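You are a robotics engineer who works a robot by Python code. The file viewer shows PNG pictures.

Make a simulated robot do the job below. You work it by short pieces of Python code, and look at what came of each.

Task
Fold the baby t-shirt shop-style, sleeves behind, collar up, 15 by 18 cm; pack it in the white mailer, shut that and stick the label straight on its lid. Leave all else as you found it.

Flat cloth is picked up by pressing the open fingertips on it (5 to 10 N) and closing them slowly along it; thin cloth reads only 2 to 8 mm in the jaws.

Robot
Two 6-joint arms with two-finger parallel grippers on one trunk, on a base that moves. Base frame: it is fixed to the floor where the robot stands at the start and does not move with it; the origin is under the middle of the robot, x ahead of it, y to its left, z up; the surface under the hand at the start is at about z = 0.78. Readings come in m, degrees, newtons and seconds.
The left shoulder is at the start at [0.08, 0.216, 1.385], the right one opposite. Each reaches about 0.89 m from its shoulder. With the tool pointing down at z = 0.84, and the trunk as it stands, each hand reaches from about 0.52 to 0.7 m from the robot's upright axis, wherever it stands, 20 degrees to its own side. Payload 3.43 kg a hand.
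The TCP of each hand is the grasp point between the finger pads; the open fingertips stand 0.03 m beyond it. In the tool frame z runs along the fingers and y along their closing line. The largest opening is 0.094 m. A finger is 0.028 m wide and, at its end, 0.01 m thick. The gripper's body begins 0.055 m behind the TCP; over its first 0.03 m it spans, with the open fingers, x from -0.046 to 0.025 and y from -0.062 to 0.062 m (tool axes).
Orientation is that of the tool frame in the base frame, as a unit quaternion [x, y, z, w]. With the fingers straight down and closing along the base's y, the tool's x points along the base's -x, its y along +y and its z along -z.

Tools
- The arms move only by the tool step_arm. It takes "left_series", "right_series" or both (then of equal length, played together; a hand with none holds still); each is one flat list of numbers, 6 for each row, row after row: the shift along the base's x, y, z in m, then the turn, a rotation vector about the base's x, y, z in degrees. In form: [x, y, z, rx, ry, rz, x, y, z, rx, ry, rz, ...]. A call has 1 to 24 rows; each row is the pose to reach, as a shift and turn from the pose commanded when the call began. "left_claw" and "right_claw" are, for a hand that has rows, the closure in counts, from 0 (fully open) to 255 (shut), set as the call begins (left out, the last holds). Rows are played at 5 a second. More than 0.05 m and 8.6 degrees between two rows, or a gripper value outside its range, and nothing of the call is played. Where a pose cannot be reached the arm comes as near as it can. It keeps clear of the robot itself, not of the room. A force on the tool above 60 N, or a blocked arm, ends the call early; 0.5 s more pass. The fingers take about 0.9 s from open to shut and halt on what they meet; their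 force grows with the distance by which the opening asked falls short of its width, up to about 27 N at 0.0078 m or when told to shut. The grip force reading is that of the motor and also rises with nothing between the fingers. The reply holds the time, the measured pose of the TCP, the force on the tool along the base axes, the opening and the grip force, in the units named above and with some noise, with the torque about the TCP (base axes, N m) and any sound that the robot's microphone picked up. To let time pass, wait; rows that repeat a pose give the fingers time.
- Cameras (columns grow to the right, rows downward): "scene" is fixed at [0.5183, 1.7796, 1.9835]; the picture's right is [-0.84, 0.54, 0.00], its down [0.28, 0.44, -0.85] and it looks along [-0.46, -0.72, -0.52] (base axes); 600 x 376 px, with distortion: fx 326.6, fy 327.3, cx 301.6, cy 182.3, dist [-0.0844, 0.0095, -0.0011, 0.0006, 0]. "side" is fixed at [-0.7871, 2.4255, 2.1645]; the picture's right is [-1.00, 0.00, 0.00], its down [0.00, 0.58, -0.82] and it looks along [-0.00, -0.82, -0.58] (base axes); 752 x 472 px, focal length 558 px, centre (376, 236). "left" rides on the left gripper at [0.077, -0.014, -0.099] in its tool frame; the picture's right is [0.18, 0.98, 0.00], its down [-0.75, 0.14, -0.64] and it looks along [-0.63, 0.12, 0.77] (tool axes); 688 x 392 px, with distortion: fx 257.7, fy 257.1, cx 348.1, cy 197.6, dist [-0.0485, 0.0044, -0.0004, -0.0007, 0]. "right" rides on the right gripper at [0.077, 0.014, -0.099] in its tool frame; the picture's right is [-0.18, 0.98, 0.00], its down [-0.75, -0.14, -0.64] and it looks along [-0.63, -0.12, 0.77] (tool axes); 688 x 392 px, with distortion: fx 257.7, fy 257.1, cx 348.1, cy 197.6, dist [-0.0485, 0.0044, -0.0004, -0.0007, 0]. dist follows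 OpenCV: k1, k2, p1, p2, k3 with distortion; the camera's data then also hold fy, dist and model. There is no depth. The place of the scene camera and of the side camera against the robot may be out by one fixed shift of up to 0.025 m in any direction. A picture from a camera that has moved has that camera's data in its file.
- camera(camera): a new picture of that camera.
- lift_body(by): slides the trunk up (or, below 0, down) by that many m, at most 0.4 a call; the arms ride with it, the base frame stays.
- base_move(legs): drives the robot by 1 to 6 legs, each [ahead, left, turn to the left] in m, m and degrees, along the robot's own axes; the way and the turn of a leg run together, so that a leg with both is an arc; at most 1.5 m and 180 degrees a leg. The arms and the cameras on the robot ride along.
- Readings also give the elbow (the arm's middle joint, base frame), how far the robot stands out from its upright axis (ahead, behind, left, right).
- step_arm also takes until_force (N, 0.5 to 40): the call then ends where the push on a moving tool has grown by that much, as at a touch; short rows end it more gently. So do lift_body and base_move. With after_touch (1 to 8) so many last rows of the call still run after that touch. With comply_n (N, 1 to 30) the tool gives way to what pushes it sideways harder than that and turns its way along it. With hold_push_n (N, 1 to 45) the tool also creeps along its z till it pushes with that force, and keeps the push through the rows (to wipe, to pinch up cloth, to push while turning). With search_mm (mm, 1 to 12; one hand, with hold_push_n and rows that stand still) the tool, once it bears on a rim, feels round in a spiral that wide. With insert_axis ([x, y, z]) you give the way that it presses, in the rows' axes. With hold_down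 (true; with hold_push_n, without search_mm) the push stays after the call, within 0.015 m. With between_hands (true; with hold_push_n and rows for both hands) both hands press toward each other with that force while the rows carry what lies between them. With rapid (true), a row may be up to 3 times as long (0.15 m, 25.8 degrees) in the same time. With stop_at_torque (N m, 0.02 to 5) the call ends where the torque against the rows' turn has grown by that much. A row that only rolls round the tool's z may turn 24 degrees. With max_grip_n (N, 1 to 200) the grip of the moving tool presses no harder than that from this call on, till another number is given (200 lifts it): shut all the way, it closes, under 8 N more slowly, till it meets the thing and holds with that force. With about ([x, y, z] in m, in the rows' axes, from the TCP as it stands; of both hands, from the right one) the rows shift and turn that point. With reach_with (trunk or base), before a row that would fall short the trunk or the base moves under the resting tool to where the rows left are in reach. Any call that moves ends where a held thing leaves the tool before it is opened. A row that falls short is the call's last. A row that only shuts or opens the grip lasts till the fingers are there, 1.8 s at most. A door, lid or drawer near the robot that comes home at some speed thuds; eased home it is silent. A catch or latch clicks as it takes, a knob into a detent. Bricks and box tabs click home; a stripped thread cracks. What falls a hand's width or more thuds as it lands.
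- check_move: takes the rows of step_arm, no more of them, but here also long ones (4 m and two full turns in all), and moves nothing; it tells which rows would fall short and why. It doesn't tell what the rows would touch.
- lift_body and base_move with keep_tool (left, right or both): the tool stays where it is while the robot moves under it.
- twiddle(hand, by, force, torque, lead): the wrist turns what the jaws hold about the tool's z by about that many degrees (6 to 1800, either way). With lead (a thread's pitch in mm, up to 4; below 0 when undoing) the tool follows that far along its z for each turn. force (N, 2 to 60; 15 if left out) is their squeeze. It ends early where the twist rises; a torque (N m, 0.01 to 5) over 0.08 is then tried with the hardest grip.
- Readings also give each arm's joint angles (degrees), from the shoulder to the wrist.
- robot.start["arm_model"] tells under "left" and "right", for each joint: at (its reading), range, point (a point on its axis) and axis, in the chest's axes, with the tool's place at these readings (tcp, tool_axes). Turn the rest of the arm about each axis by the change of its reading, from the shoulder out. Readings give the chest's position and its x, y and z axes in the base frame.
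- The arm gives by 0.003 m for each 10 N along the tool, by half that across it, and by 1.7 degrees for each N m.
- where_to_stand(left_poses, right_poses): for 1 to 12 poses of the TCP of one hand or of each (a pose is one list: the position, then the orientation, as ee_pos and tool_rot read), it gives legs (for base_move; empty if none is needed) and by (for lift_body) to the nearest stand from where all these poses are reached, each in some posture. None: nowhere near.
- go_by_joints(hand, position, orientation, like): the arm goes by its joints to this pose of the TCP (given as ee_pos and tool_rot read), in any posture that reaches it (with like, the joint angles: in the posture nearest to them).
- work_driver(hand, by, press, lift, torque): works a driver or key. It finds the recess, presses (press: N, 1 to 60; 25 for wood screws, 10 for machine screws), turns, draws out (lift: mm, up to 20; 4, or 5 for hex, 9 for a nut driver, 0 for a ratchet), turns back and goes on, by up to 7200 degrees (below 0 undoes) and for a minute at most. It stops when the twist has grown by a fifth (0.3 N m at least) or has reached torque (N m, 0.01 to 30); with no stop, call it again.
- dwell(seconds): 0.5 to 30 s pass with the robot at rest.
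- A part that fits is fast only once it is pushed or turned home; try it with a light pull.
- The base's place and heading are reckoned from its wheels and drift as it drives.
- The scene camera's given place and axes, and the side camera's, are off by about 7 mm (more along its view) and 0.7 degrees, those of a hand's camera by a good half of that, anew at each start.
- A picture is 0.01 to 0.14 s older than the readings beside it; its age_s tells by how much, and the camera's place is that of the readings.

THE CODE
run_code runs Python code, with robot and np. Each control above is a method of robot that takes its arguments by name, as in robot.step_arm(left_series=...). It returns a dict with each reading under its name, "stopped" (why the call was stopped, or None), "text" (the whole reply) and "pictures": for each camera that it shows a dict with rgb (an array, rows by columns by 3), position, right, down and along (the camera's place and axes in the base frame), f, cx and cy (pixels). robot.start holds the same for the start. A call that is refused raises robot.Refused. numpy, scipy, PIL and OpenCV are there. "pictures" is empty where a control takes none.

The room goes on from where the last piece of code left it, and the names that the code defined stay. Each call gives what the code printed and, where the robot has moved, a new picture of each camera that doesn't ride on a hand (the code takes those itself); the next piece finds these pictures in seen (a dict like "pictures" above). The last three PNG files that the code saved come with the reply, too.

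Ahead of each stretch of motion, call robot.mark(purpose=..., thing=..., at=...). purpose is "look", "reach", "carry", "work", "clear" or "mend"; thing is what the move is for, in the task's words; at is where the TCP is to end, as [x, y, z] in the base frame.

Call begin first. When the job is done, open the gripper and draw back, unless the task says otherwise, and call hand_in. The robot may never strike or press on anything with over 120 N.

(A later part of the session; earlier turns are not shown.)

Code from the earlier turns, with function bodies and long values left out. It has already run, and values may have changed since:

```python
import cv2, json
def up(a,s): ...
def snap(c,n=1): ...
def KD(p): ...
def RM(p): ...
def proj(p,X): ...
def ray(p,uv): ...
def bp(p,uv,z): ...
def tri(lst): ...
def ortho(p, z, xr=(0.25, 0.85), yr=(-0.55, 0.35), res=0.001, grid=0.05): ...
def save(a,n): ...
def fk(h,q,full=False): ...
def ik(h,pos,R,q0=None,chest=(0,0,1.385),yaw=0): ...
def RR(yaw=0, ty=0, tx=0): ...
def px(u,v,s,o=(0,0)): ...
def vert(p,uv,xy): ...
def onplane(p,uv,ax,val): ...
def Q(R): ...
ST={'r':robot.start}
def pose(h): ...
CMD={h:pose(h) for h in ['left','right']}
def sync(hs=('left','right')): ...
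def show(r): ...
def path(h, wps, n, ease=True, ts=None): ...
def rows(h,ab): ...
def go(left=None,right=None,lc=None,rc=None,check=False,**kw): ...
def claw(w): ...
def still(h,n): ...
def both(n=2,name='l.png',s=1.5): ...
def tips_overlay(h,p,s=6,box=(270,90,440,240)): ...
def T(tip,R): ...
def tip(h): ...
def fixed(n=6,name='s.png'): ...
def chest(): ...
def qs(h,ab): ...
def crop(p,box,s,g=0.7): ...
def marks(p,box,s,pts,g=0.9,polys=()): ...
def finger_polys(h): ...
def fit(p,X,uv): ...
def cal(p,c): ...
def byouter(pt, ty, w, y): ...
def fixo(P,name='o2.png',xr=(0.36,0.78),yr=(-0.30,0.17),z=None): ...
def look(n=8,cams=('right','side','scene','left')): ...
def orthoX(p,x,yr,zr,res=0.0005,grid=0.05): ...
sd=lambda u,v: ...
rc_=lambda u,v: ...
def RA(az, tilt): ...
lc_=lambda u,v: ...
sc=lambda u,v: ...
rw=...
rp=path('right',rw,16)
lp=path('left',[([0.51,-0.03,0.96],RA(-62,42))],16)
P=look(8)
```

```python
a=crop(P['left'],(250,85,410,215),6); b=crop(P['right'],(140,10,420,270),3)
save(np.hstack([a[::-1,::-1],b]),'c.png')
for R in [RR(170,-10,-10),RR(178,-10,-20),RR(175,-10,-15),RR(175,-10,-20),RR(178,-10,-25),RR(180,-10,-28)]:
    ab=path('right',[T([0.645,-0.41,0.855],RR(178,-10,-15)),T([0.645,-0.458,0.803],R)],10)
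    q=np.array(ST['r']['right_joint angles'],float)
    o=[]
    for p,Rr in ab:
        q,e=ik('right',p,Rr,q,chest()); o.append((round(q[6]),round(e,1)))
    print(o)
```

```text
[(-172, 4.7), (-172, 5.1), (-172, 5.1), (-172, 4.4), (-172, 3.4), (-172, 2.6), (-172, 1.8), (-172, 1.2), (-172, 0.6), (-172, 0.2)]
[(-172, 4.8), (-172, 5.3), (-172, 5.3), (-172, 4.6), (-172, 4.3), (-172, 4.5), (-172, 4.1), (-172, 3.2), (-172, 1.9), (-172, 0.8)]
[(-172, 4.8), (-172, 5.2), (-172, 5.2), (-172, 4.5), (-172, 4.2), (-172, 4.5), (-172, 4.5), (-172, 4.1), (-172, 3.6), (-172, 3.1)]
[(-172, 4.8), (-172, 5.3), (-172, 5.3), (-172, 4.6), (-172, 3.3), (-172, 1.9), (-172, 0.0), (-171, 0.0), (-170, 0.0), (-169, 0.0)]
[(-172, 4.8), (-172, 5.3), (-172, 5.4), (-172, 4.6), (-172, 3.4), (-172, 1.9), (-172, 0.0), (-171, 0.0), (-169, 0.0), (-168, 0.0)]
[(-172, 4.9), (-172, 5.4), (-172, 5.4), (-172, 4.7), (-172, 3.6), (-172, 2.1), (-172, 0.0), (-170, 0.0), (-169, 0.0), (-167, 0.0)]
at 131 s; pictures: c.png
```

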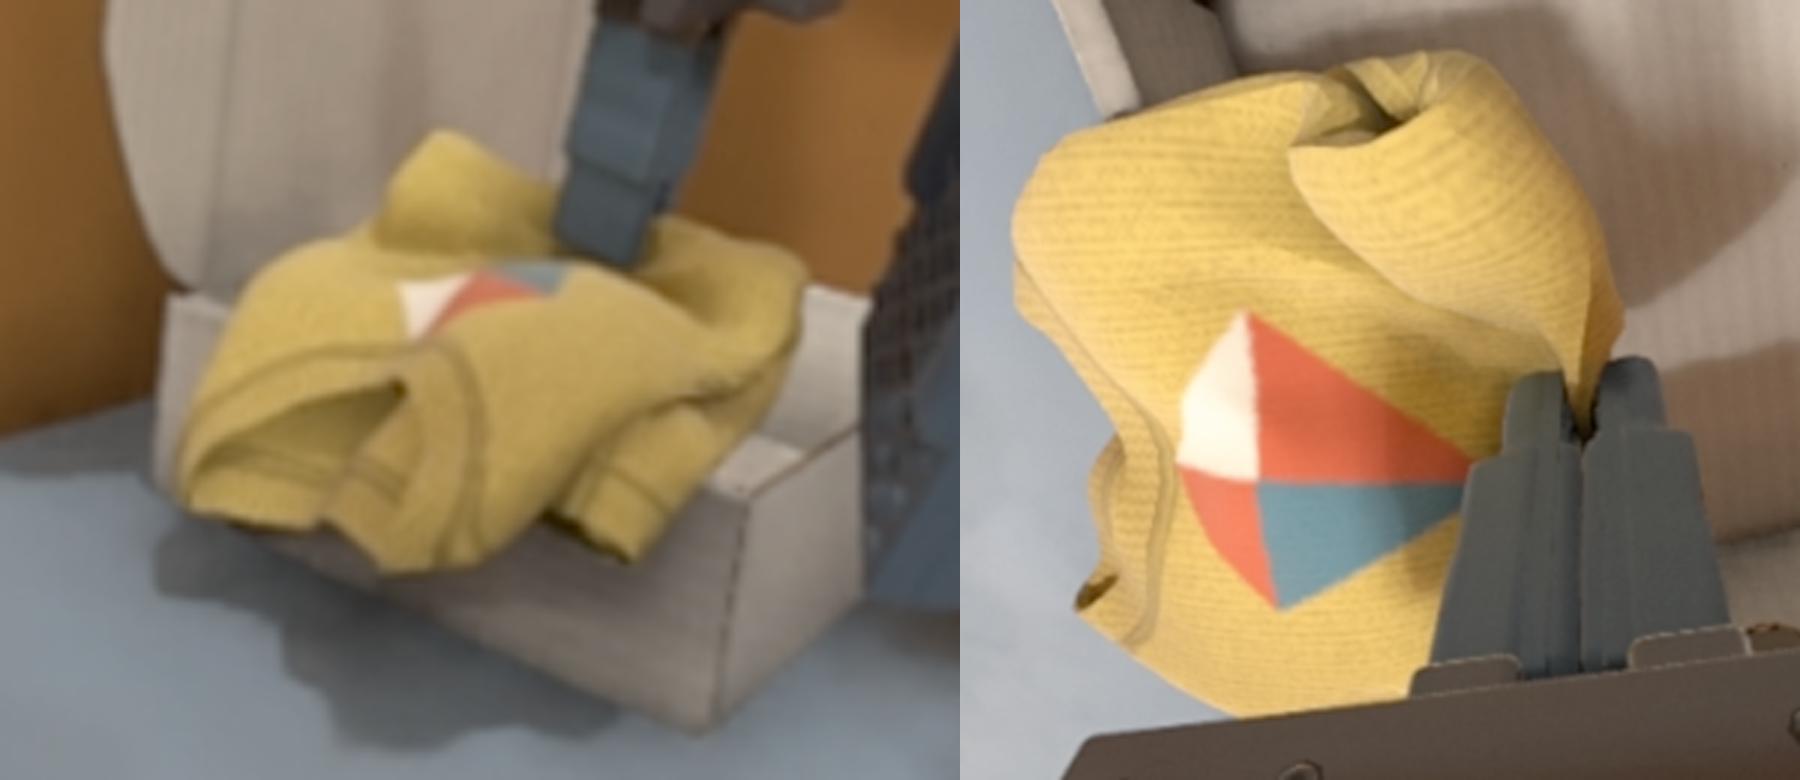

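```python
ab=path('right',[T([0.647,-0.405,0.840],RR(172,-10,-9)),T([0.648,-0.440,0.812],RR(168,-10,-9))],10)
print(qs('right',ab))
robot.mark(purpose='carry',thing='folded baby t-shirt',at=[0.643,-0.452,0.832])
r=go(right=ab)
P=look(8); C,S=fixed()
```

```text
[(-85, 76, 3.0), (-83, 74, 1.3), (-82, 73, 0.0), (-80, 71, 0.0), (-78, 69, 0.0), (-76, 67, 0.0), (-74, 65, 0.0), (-73, 63, 0.0), (-72, 62, 0.0), (-71, 60, 0.0)]
t 133.5 stopped: None chest [0.0597, -0.1701, 1.4547]
  left [ 0.5094 -0.0295  0.9571] z-axis [ 0.316 -0.588 -0.744] y-axis [0.882 0.472 0.002] F [-1.0, 1.5, 1.3] w 0.0941 g 0.0 q [8.3, -7.5, 0.0, 107.6, 39.2, -84.7, -68.6]
  right [ 0.6422 -0.4371  0.8372] z-axis [ 0.171 -0.151 -0.974] y-axis [-0.208 -0.971  0.114] F [1.2, 1.9, -0.9] w 0.005 g 24.3 q [2.7, 20.4, 0.0, 59.7, -8.7, -70.0, -168.8]
  > right joints allow a turn about the tool's z of: [340.0, 0.0]
at 134 s; pictures: scene, side, l.png, s.png
```

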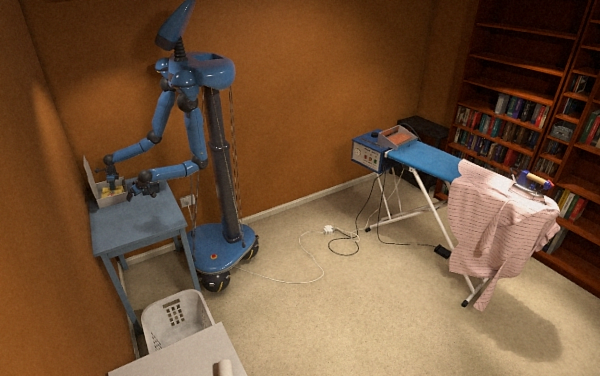

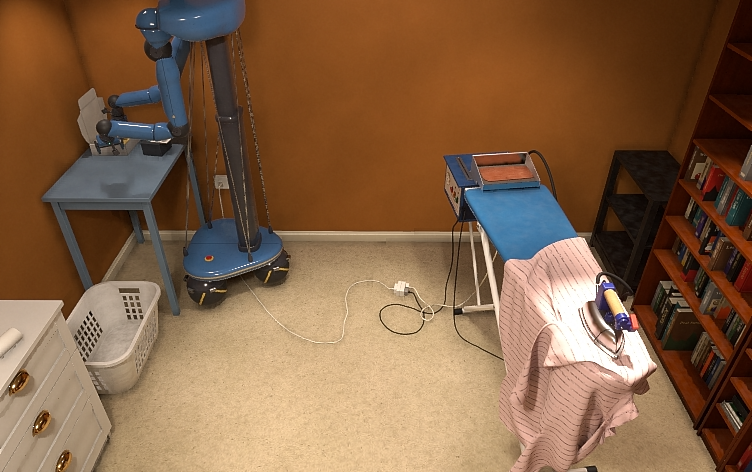

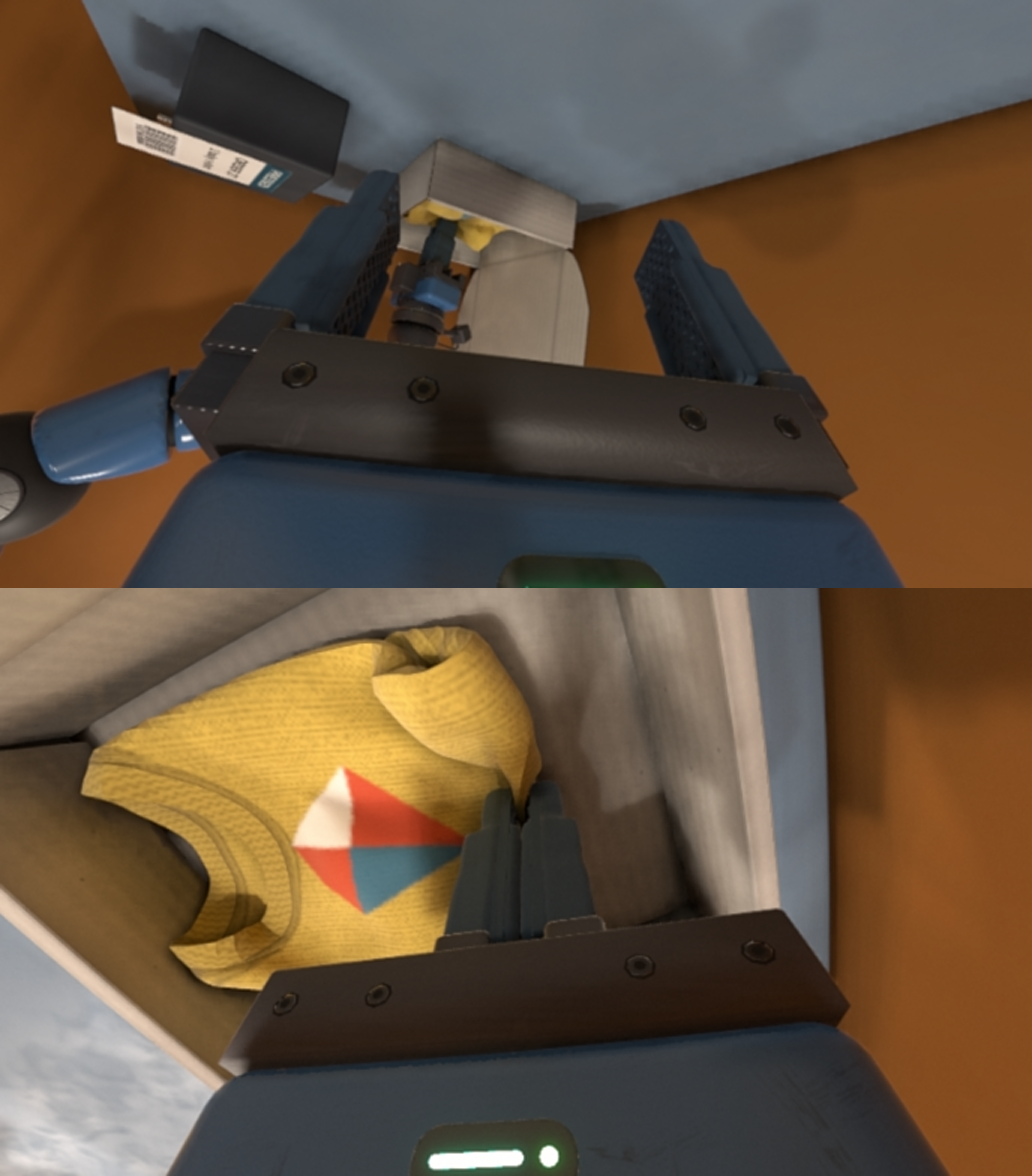

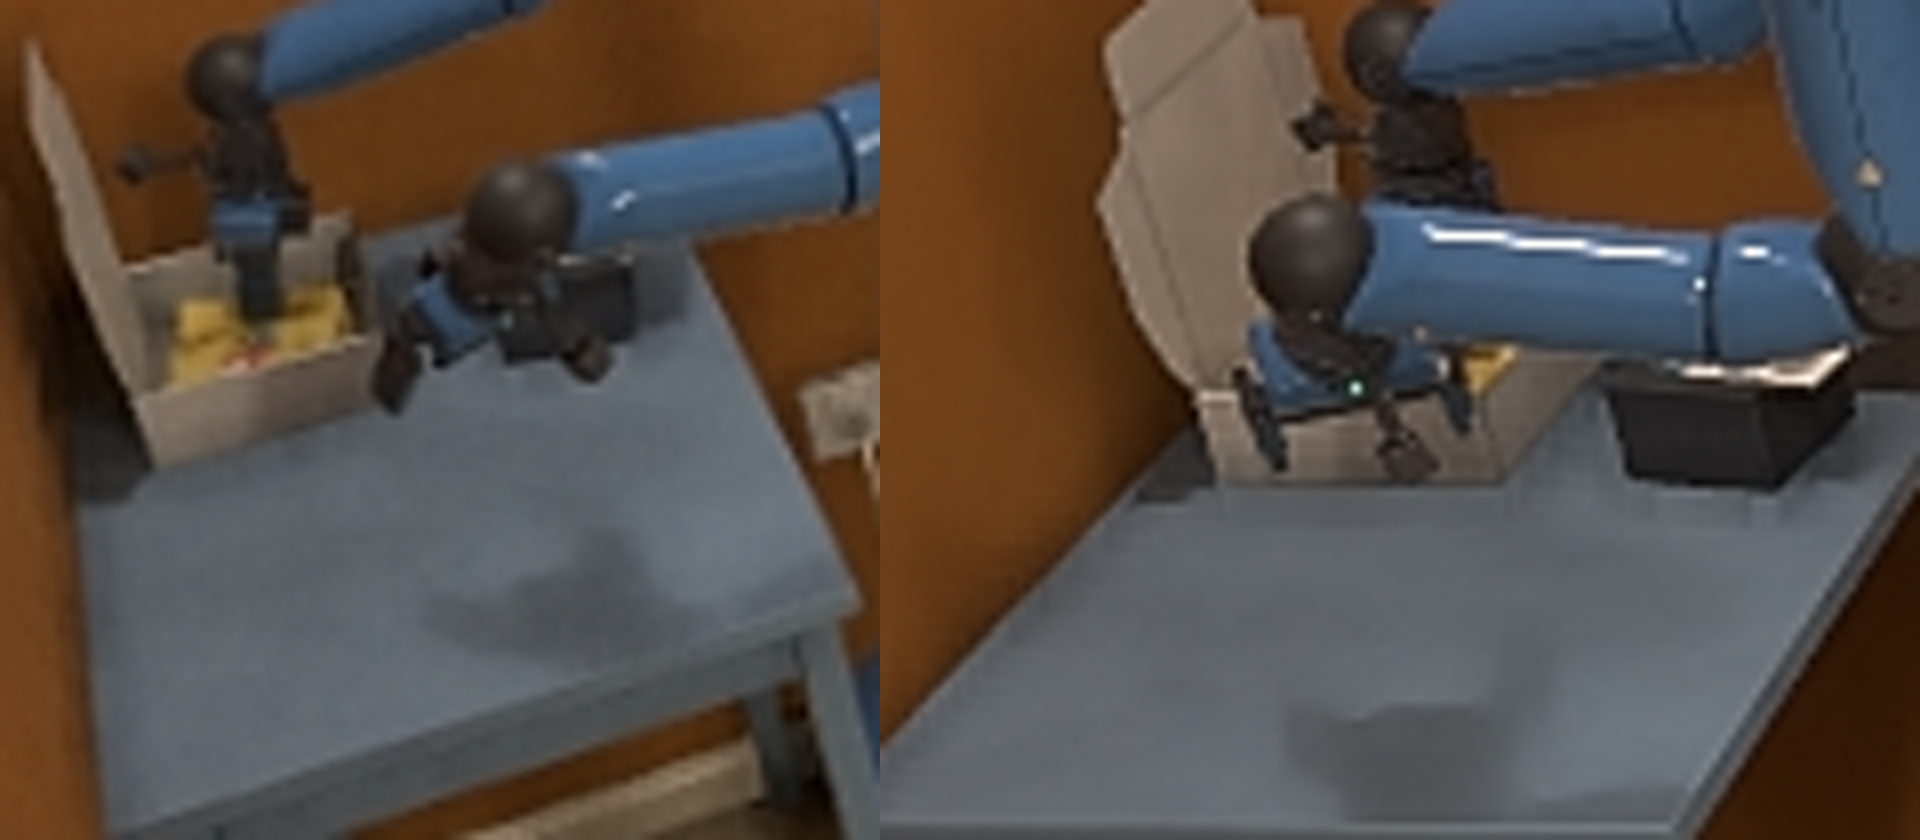

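```python
p=P['right']
a=ortho(p,0.795,(0.52,0.78),(-0.54,-0.25),0.0004,0.02)
save(np.clip((a/255.)**0.75*255,0,255).astype(np.uint8),'o.png')
save(crop(p,(30,0,450,290),3.5),'c.png')
for nm,uv,z in [('near shoulder',(82,795-588),0.79),('far shoulder',(170,947-588),0.80),('kite top',(293,848-588),0.795),('kite centre',(352,847-588),0.795)]:
    print(nm,bp(p,[np.array(uv)/1.5],z))
print(tip('right'))
```

```text
near shoulder [[ 0.7272 -0.2818  0.79  ]]
far shoulder [[ 0.6573 -0.2695  0.8   ]]
kite top [[ 0.6731 -0.3487  0.795 ]]
kite centre [[ 0.6633 -0.3712  0.795 ]]
[ 0.6473 -0.4416  0.808 ]
at 134 s; pictures: o.png, c.png
```

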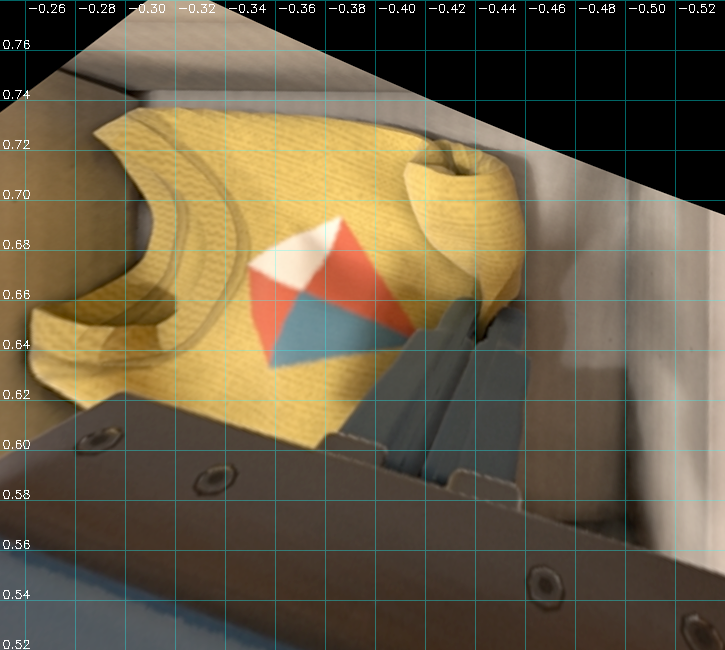

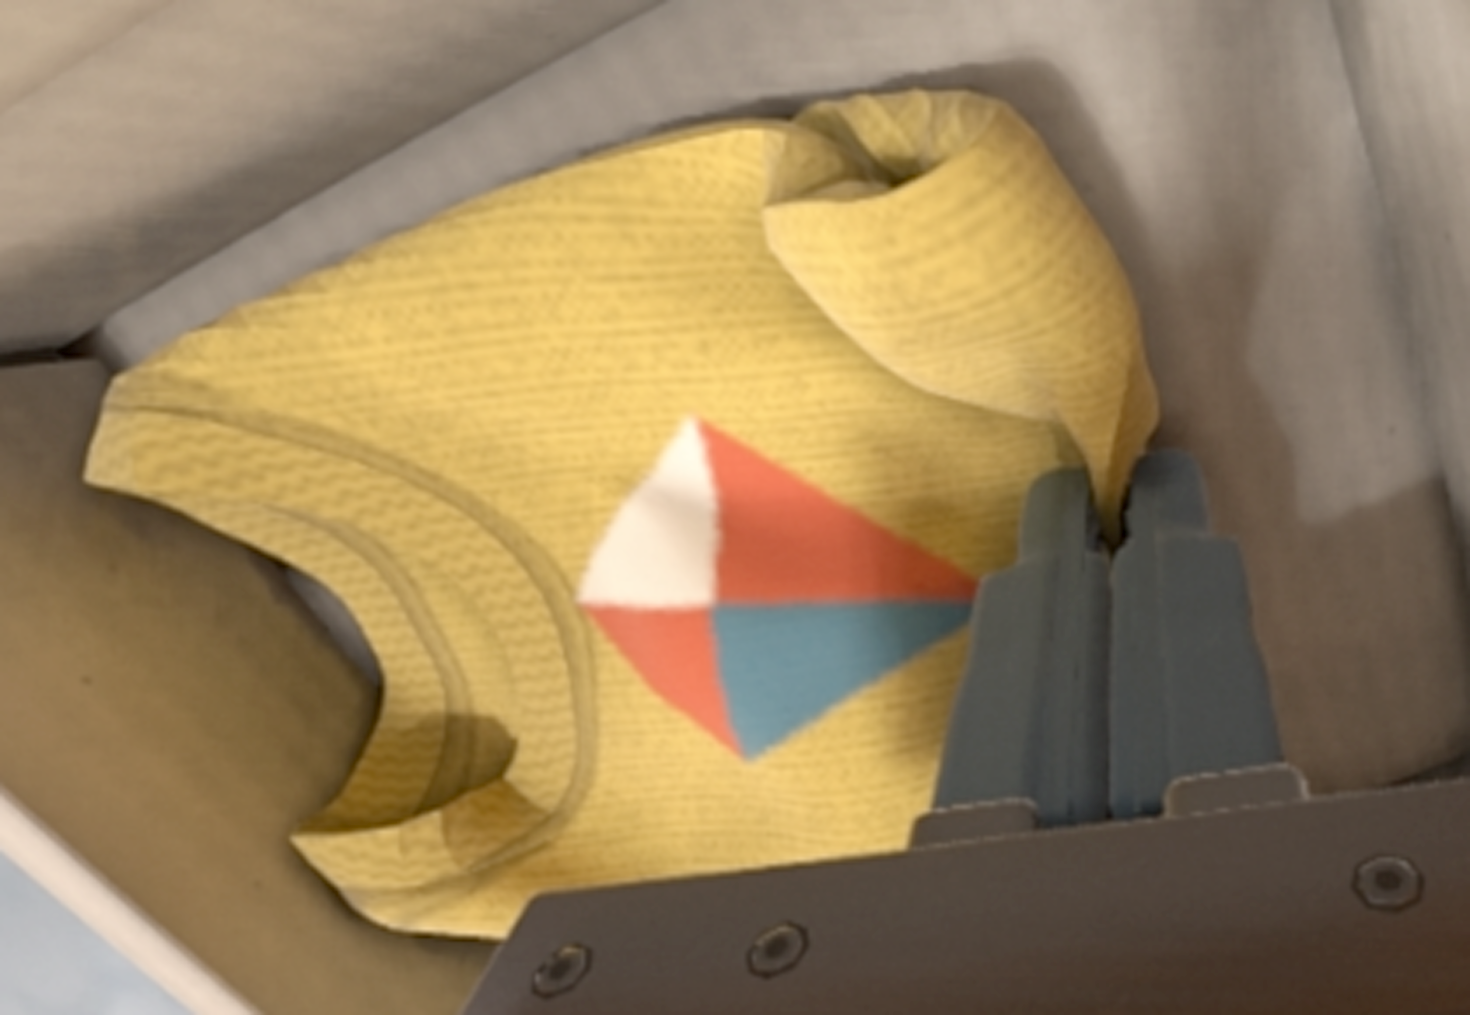

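```python
def q7s(h,ab):
    q=np.array(ST['r'][h+'_joint angles'],float); o=[]
    for p,Rr in ab:
        q,e=ik(h,p,Rr,q,chest()); o.append((round(q[5]),round(q[6]),round(e,1)))
    return o
ab=path('right',[T([0.647,-0.450,0.822],RR(177,-10,-20)),T([0.646,-0.464,0.814],RR(185,-10,-29))],9)
print(q7s('right',ab))
for p_,R_ in ab[::2]: print((p_+R_@np.array([0.077,0.014,-0.099])).round(3))
```

```text
[(-71, -169, 0.0), (-72, -170, 0.0), (-72, -170, 0.0), (-72, -171, 0.0), (-72, -172, 0.2), (-71, -172, 2.1), (-71, -172, 3.3), (-70, -172, 3.8), (-69, -172, 3.9)]
[ 0.698 -0.443  0.957]
[ 0.699 -0.431  0.961]
[ 0.7   -0.418  0.959]
[ 0.701 -0.407  0.95 ]
[ 0.7   -0.402  0.94 ]
at 134 s; pictures: none, as the robot has not moved
```

```python
ab=path('right',[T([0.647,-0.450,0.822],RR(175,-10,-19)),T([0.646,-0.463,0.814],RR(180.5,-10,-28))],8)
print(q7s('right',ab))
robot.mark(purpose='carry',thing='folded baby t-shirt',at=list(ab[-1][0].round(3)))
r=go(right=ab)
P=look(8); C,S=fixed()
p=P['right']
a=ortho(p,0.797,(0.52,0.78),(-0.54,-0.25),0.0004,0.02)
save(np.clip((a/255.)**0.75*255,0,255).astype(np.uint8),'o.png')
```

```text
[(-71, -169, 0.0), (-72, -169, 0.0), (-72, -170, 0.0), (-72, -171, 0.0), (-72, -171, 0.0), (-71, -171, 0.0), (-70, -170, 0.0), (-70, -170, 0.0)]
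t 135.5 stopped: None chest [0.0596, -0.1699, 1.4547]
  left [ 0.5094 -0.0293  0.9571] z-axis [ 0.316 -0.588 -0.744] y-axis [0.882 0.472 0.002] F [-1.0, 1.5, 1.3] w 0.0941 g 0.1 q [8.3, -7.5, 0.0, 107.6, 39.2, -84.7, -68.6]
  right [ 0.6403 -0.4505  0.8363] z-axis [ 0.173 -0.458 -0.872] y-axis [ 0.004 -0.885  0.466] F [1.5, 1.1, 0.6] w 0.0048 g 23.5 q [-3.4, 21.6, 0.0, 53.7, -30.1, -68.8, -169.7]
  > right joints allow a turn about the tool's z of: [340.0, 0.0]
at 136 s; pictures: scene, side, l.png, s.png, o.png
```

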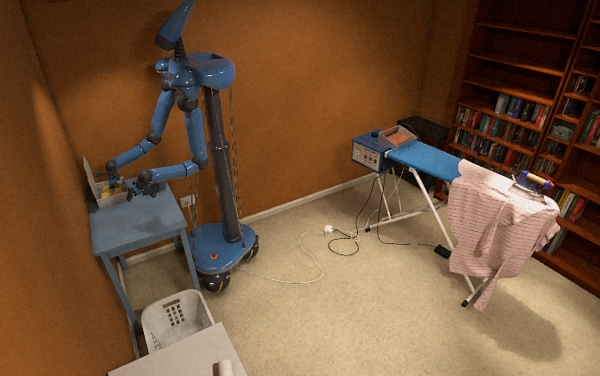

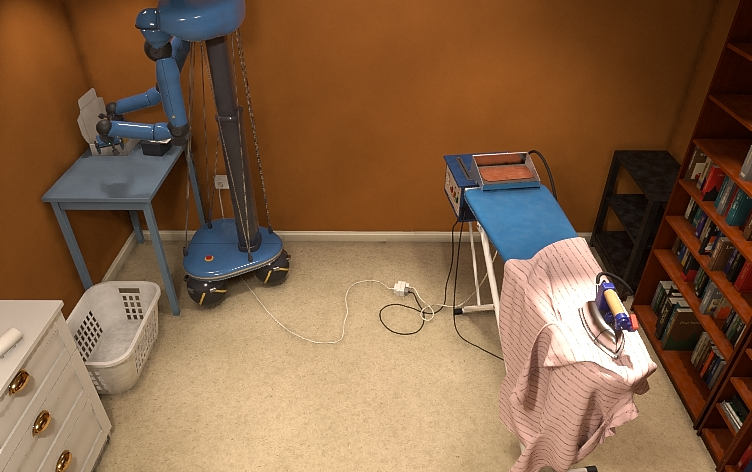

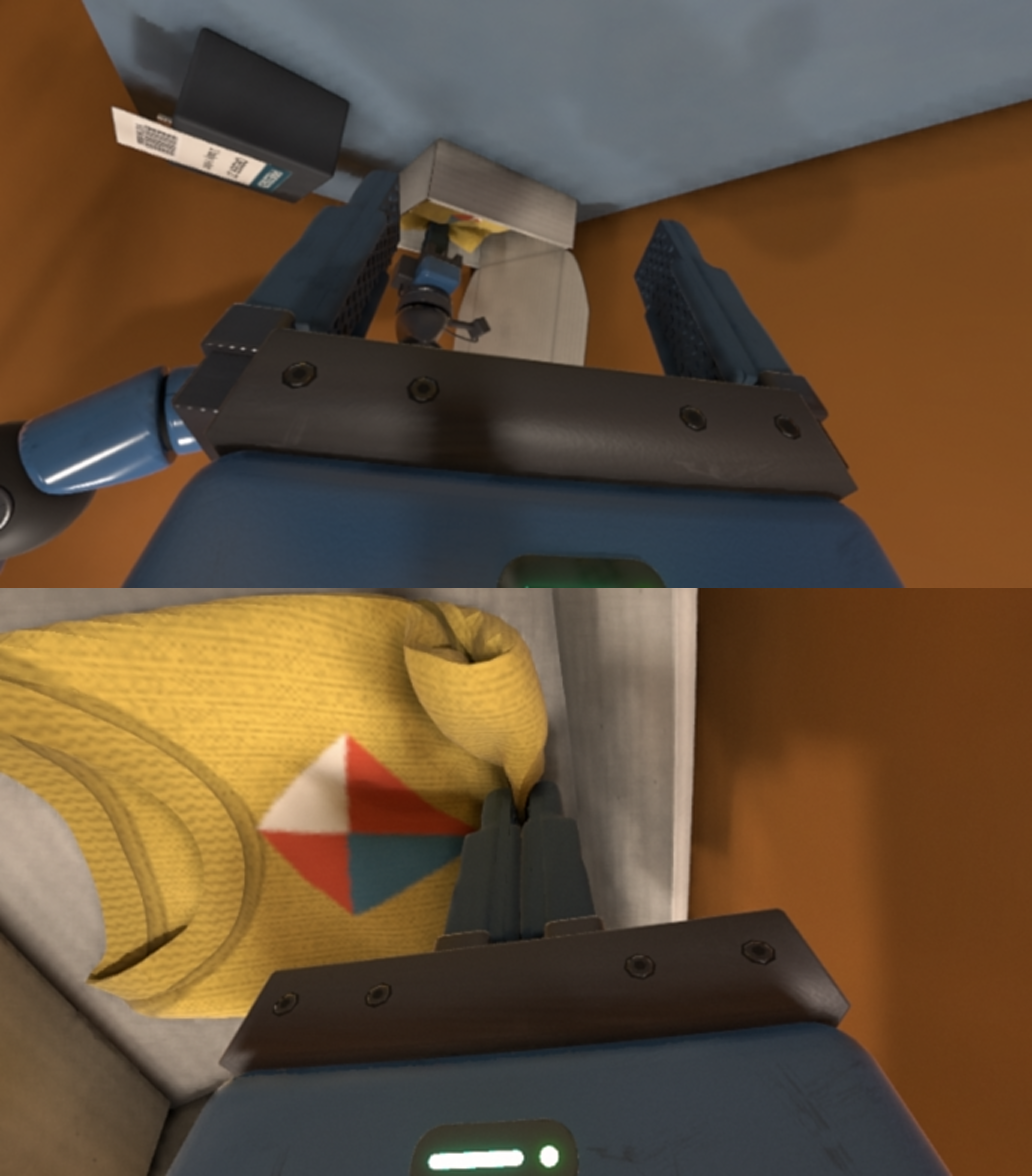

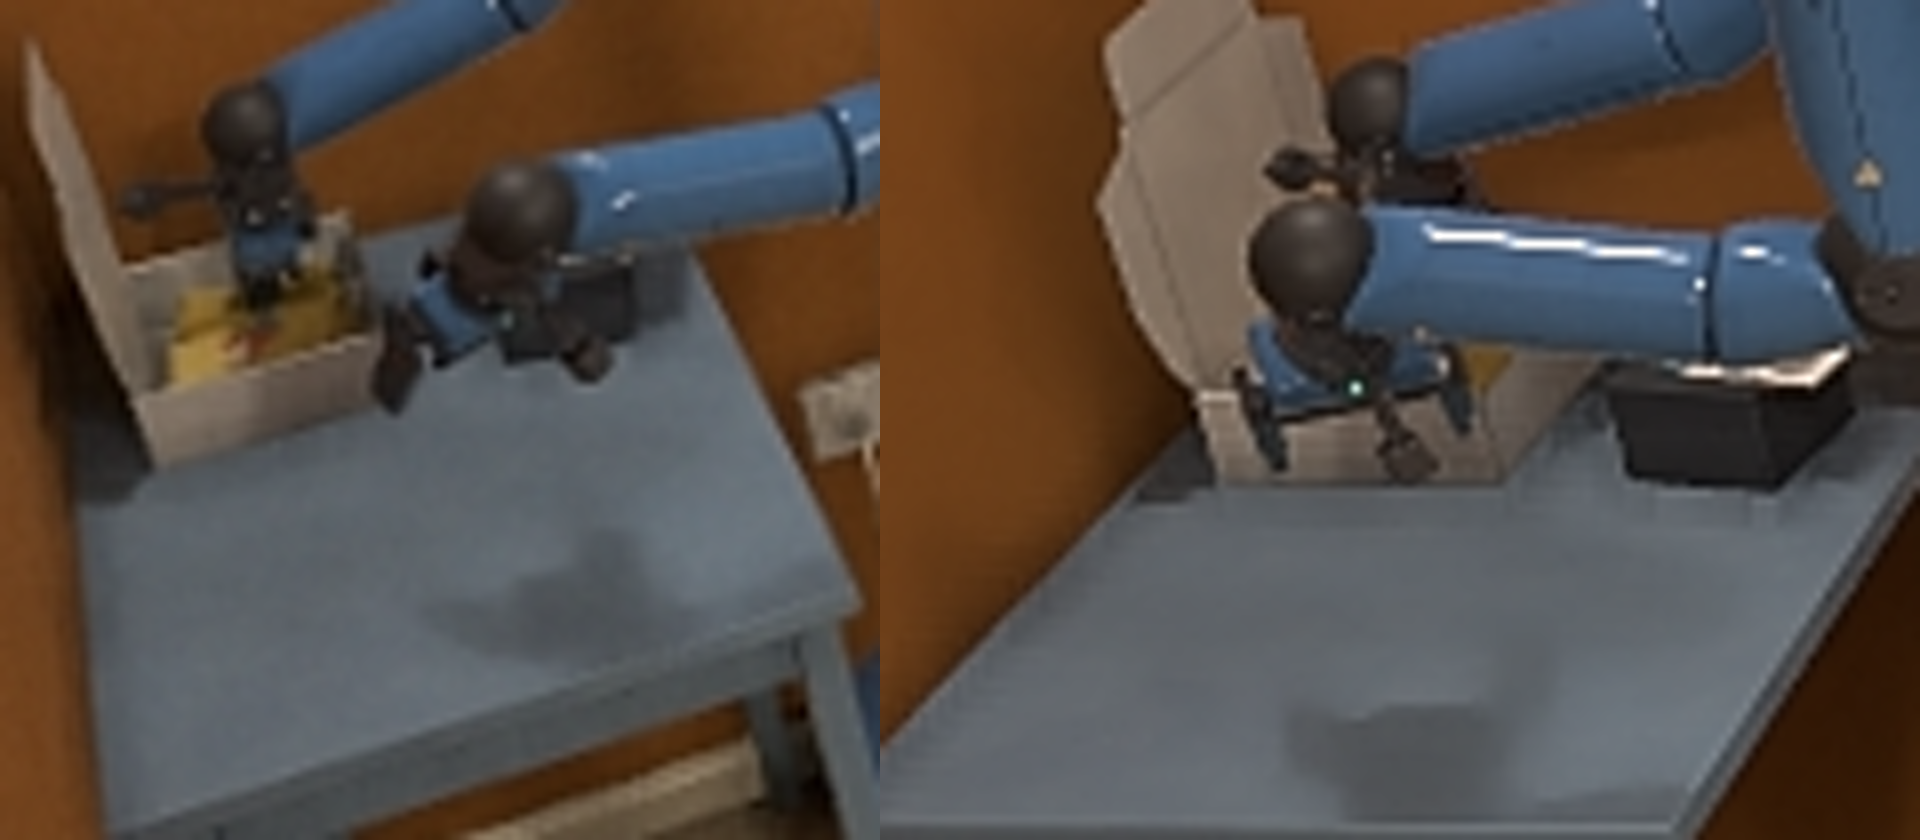

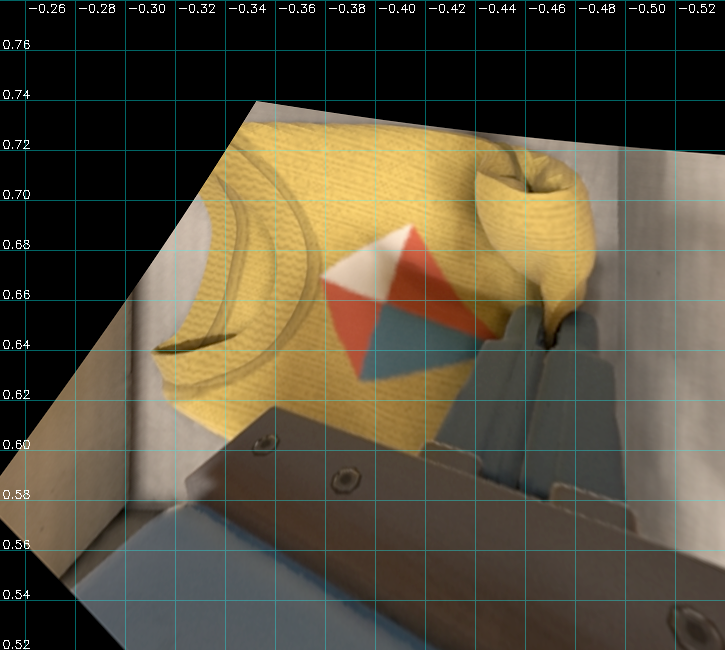

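```python
robot.mark(purpose='clear',thing='folded baby t-shirt',at=[0.640,-0.43,0.93])
ab=still('right',3)+path('right',[T([0.646,-0.464,0.852],RR(176,-10,-24))],4)
r=go(right=ab,rc=claw(0.022))
ab=path('right',[T([0.645,-0.45,0.885],RR(140,-10,-14)),T([0.648,-0.43,0.90],RR(90,-10,-5))],14)
print(q7s('right',ab))
r=go(right=ab,rc=0)
P=look(8); C,S=fixed()
p=P['right']
a=ortho(p,0.797,(0.52,0.78),(-0.54,-0.25),0.0004,0.02)
save(np.clip((a/255.)**0.75*255,0,255).astype(np.uint8),'o.png')
```

```text
t 137.6 stopped: None chest [0.0596, -0.1701, 1.4547]
  left [ 0.5094 -0.0295  0.9572] z-axis [ 0.316 -0.588 -0.744] y-axis [0.882 0.472 0.002] F [-1.0, 1.4, 1.3] w 0.0941 g 0.1 q [8.4, -7.5, 0.0, 107.6, 39.2, -84.7, -68.6]
  right [ 0.6398 -0.4537  0.8744] z-axis [ 0.168 -0.399 -0.901] y-axis [-0.072 -0.917  0.393] F [0.5, -0.6, -2.3] w 0.0218 g 0.0 q [-1.6, 18.9, 0.0, 66.1, -24.5, -76.5, -172.2]
  > right joints allow a turn about the tool's z of: [340.0, 0.0]
[(-78, -170, 0.0), (-79, -166, 0.0), (-81, -162, 0.0), (-82, -156, 0.0), (-83, -150, 0.0), (-84, -144, 0.0), (-85, -136, 0.0), (-86, -128, 0.0), (-87, -121, 0.0), (-88, -114, 0.0), (-88, -108, 0.0), (-88, -102, 0.0), (-88, -97, 0.0), (-88, -94, 0.0)]
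t 140.8 stopped: None chest [0.0596, -0.17, 1.4547]
  left [ 0.5094 -0.0294  0.9571] z-axis [ 0.316 -0.588 -0.744] y-axis [0.882 0.472 0.002] F [-1.1, 1.4, 1.3] w 0.0941 g 0.0 q [8.3, -7.5, 0.0, 107.6, 39.2, -84.7, -68.6]
  right [ 0.6416 -0.4291  0.9251] z-axis [ 0.179 -0.086 -0.98 ] y-axis [-0.984 -0.009 -0.179] F [-0.7, 0.7, -1.7] w 0.0941 g 0.0 q [3.3, 17.8, 0.0, 79.8, -4.4, -87.0, -93.4]
  > right joints allow a turn about the tool's z of: [260.0, -70.0]
at 141 s; pictures: scene, side, l.png, s.png, o.png
```

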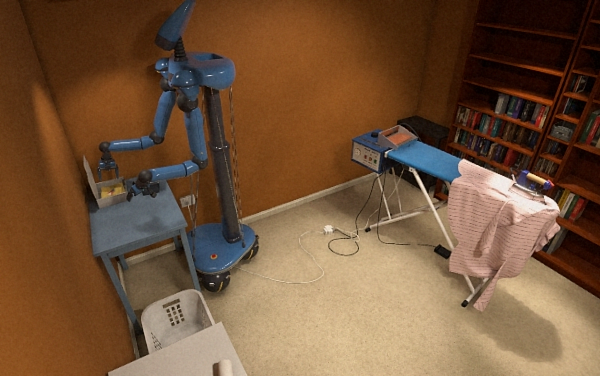

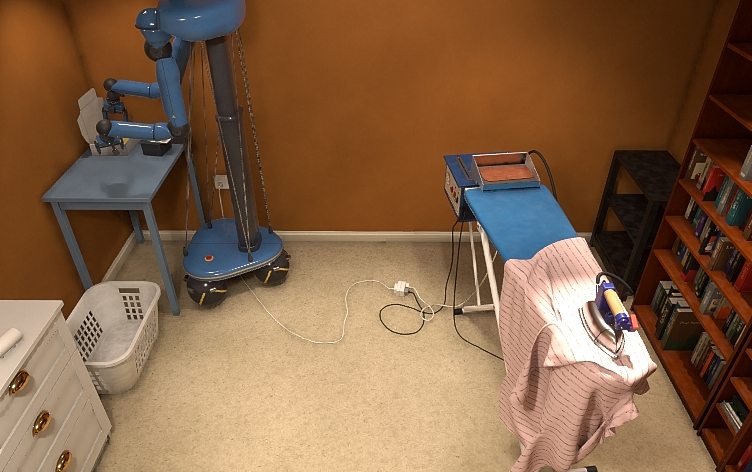

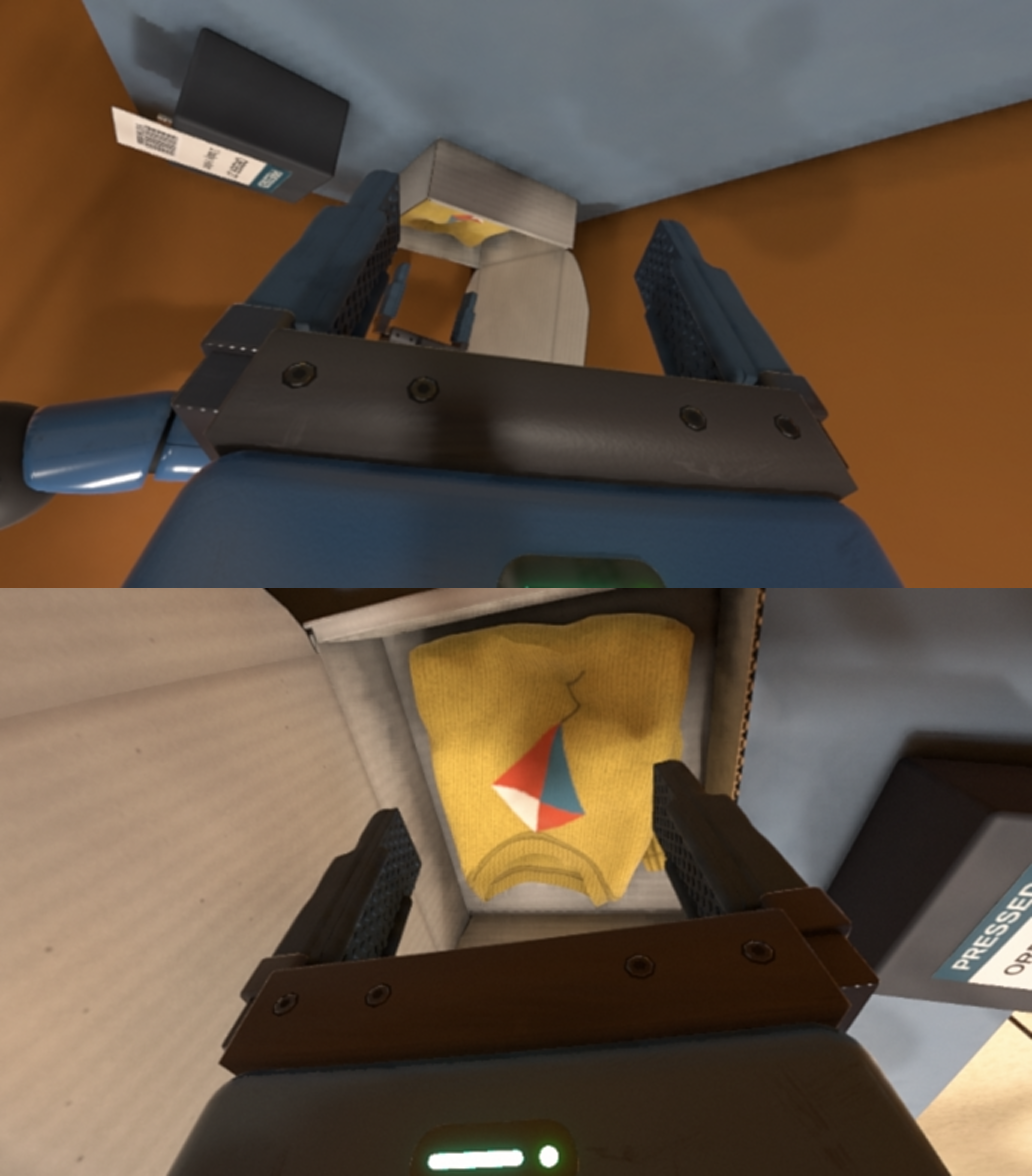

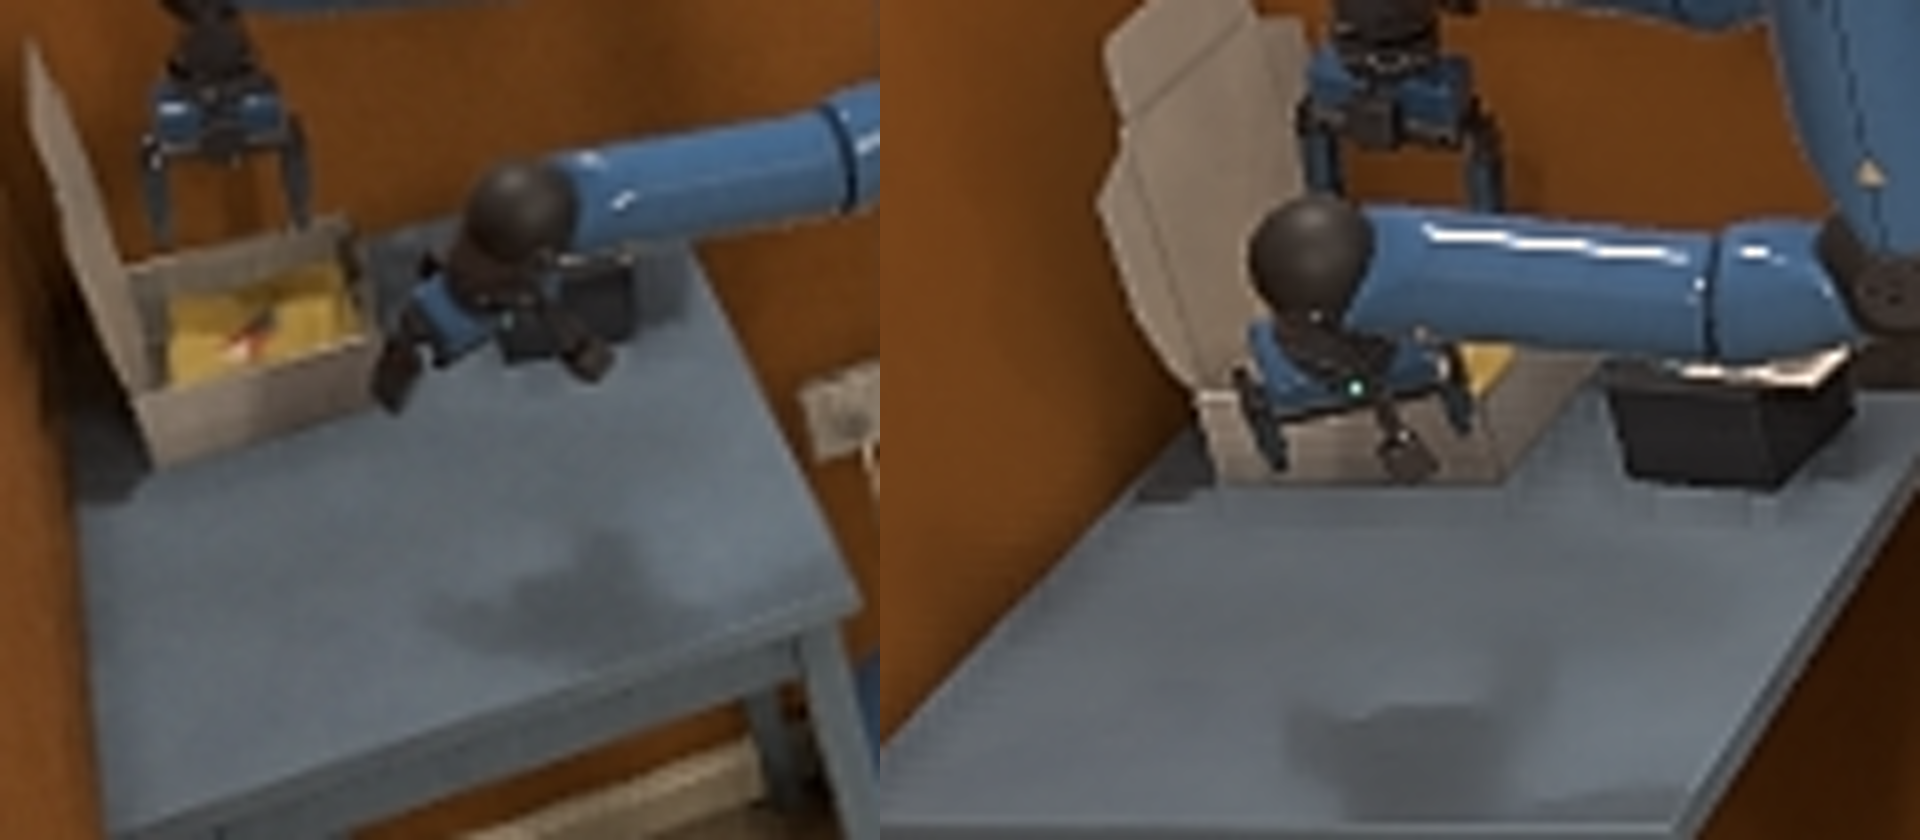

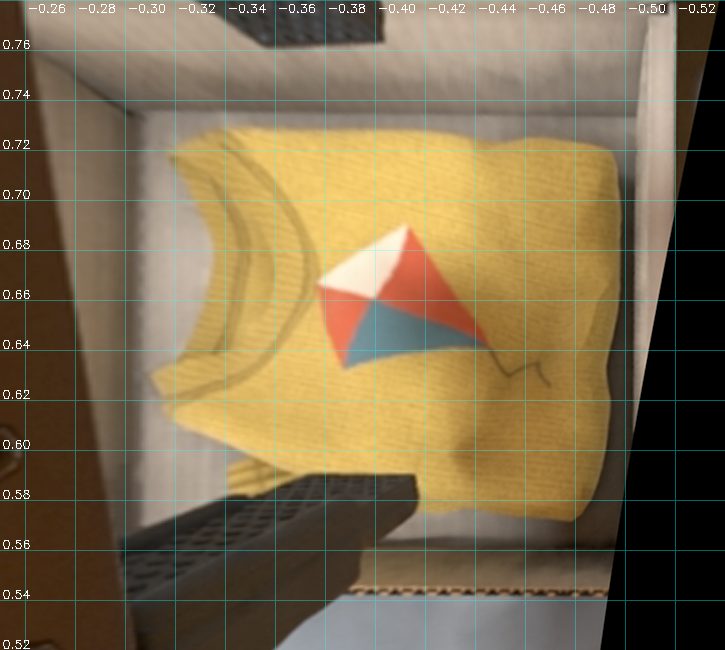

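```python
Pin=P
save(crop(P['right'],(250,0,510,240),5,0.8),'c.png')
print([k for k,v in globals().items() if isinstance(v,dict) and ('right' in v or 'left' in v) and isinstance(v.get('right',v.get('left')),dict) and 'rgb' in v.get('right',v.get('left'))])
```

```text
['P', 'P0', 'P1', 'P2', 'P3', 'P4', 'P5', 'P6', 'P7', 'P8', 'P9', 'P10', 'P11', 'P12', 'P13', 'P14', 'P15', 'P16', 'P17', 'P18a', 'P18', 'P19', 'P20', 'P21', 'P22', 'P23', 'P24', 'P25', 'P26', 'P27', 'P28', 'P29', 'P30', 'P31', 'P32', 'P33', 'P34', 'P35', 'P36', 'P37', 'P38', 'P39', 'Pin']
at 141 s; pictures: c.png
```

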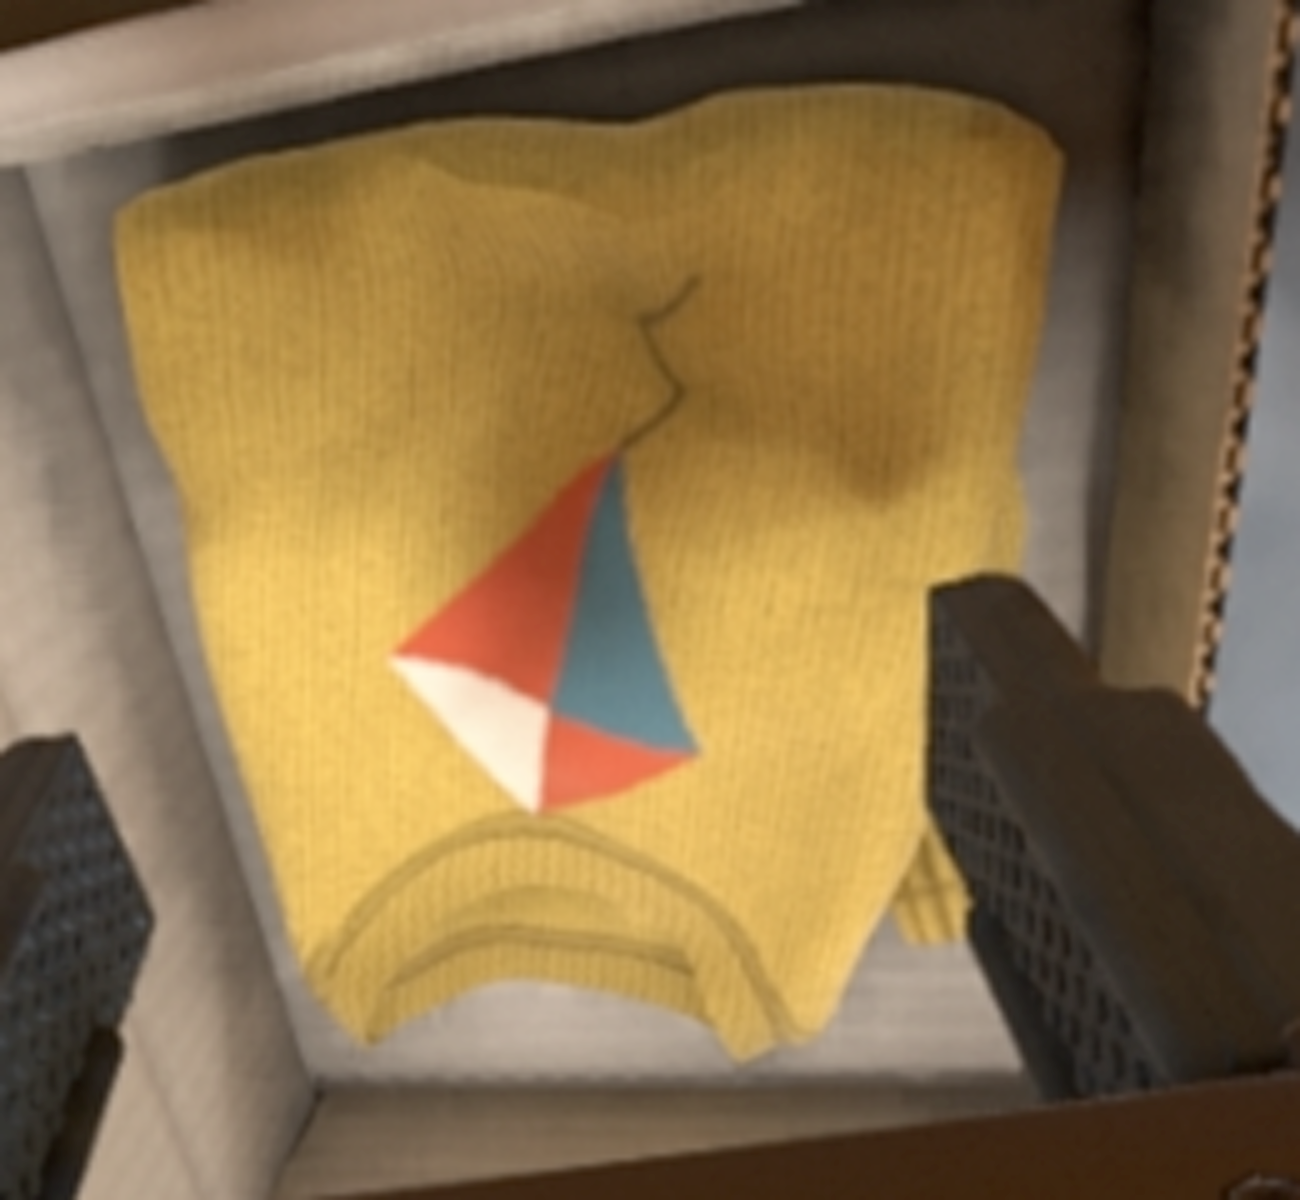

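```python
ims=[]
for k in ['P20','P22','P24','P30','P32','P33','P34','P35']:
    row=[]
    for c in ('left','right'):
        d=globals()[k]
        if c in d: im=d[c]['rgb'].copy()
        else: im=np.zeros((392,688,3),np.uint8)
        im=cv2.resize(im,(482,274),interpolation=cv2.INTER_AREA); cv2.putText(im,k+c,(5,15),0,0.5,(255,255,255),1); row.append(im)
    ims.append(np.hstack(row))
save(np.vstack([np.hstack(ims[i:i+2]) for i in range(0,8,2)]),'c.png')
```

```text
at 141 s; pictures: c.png
```

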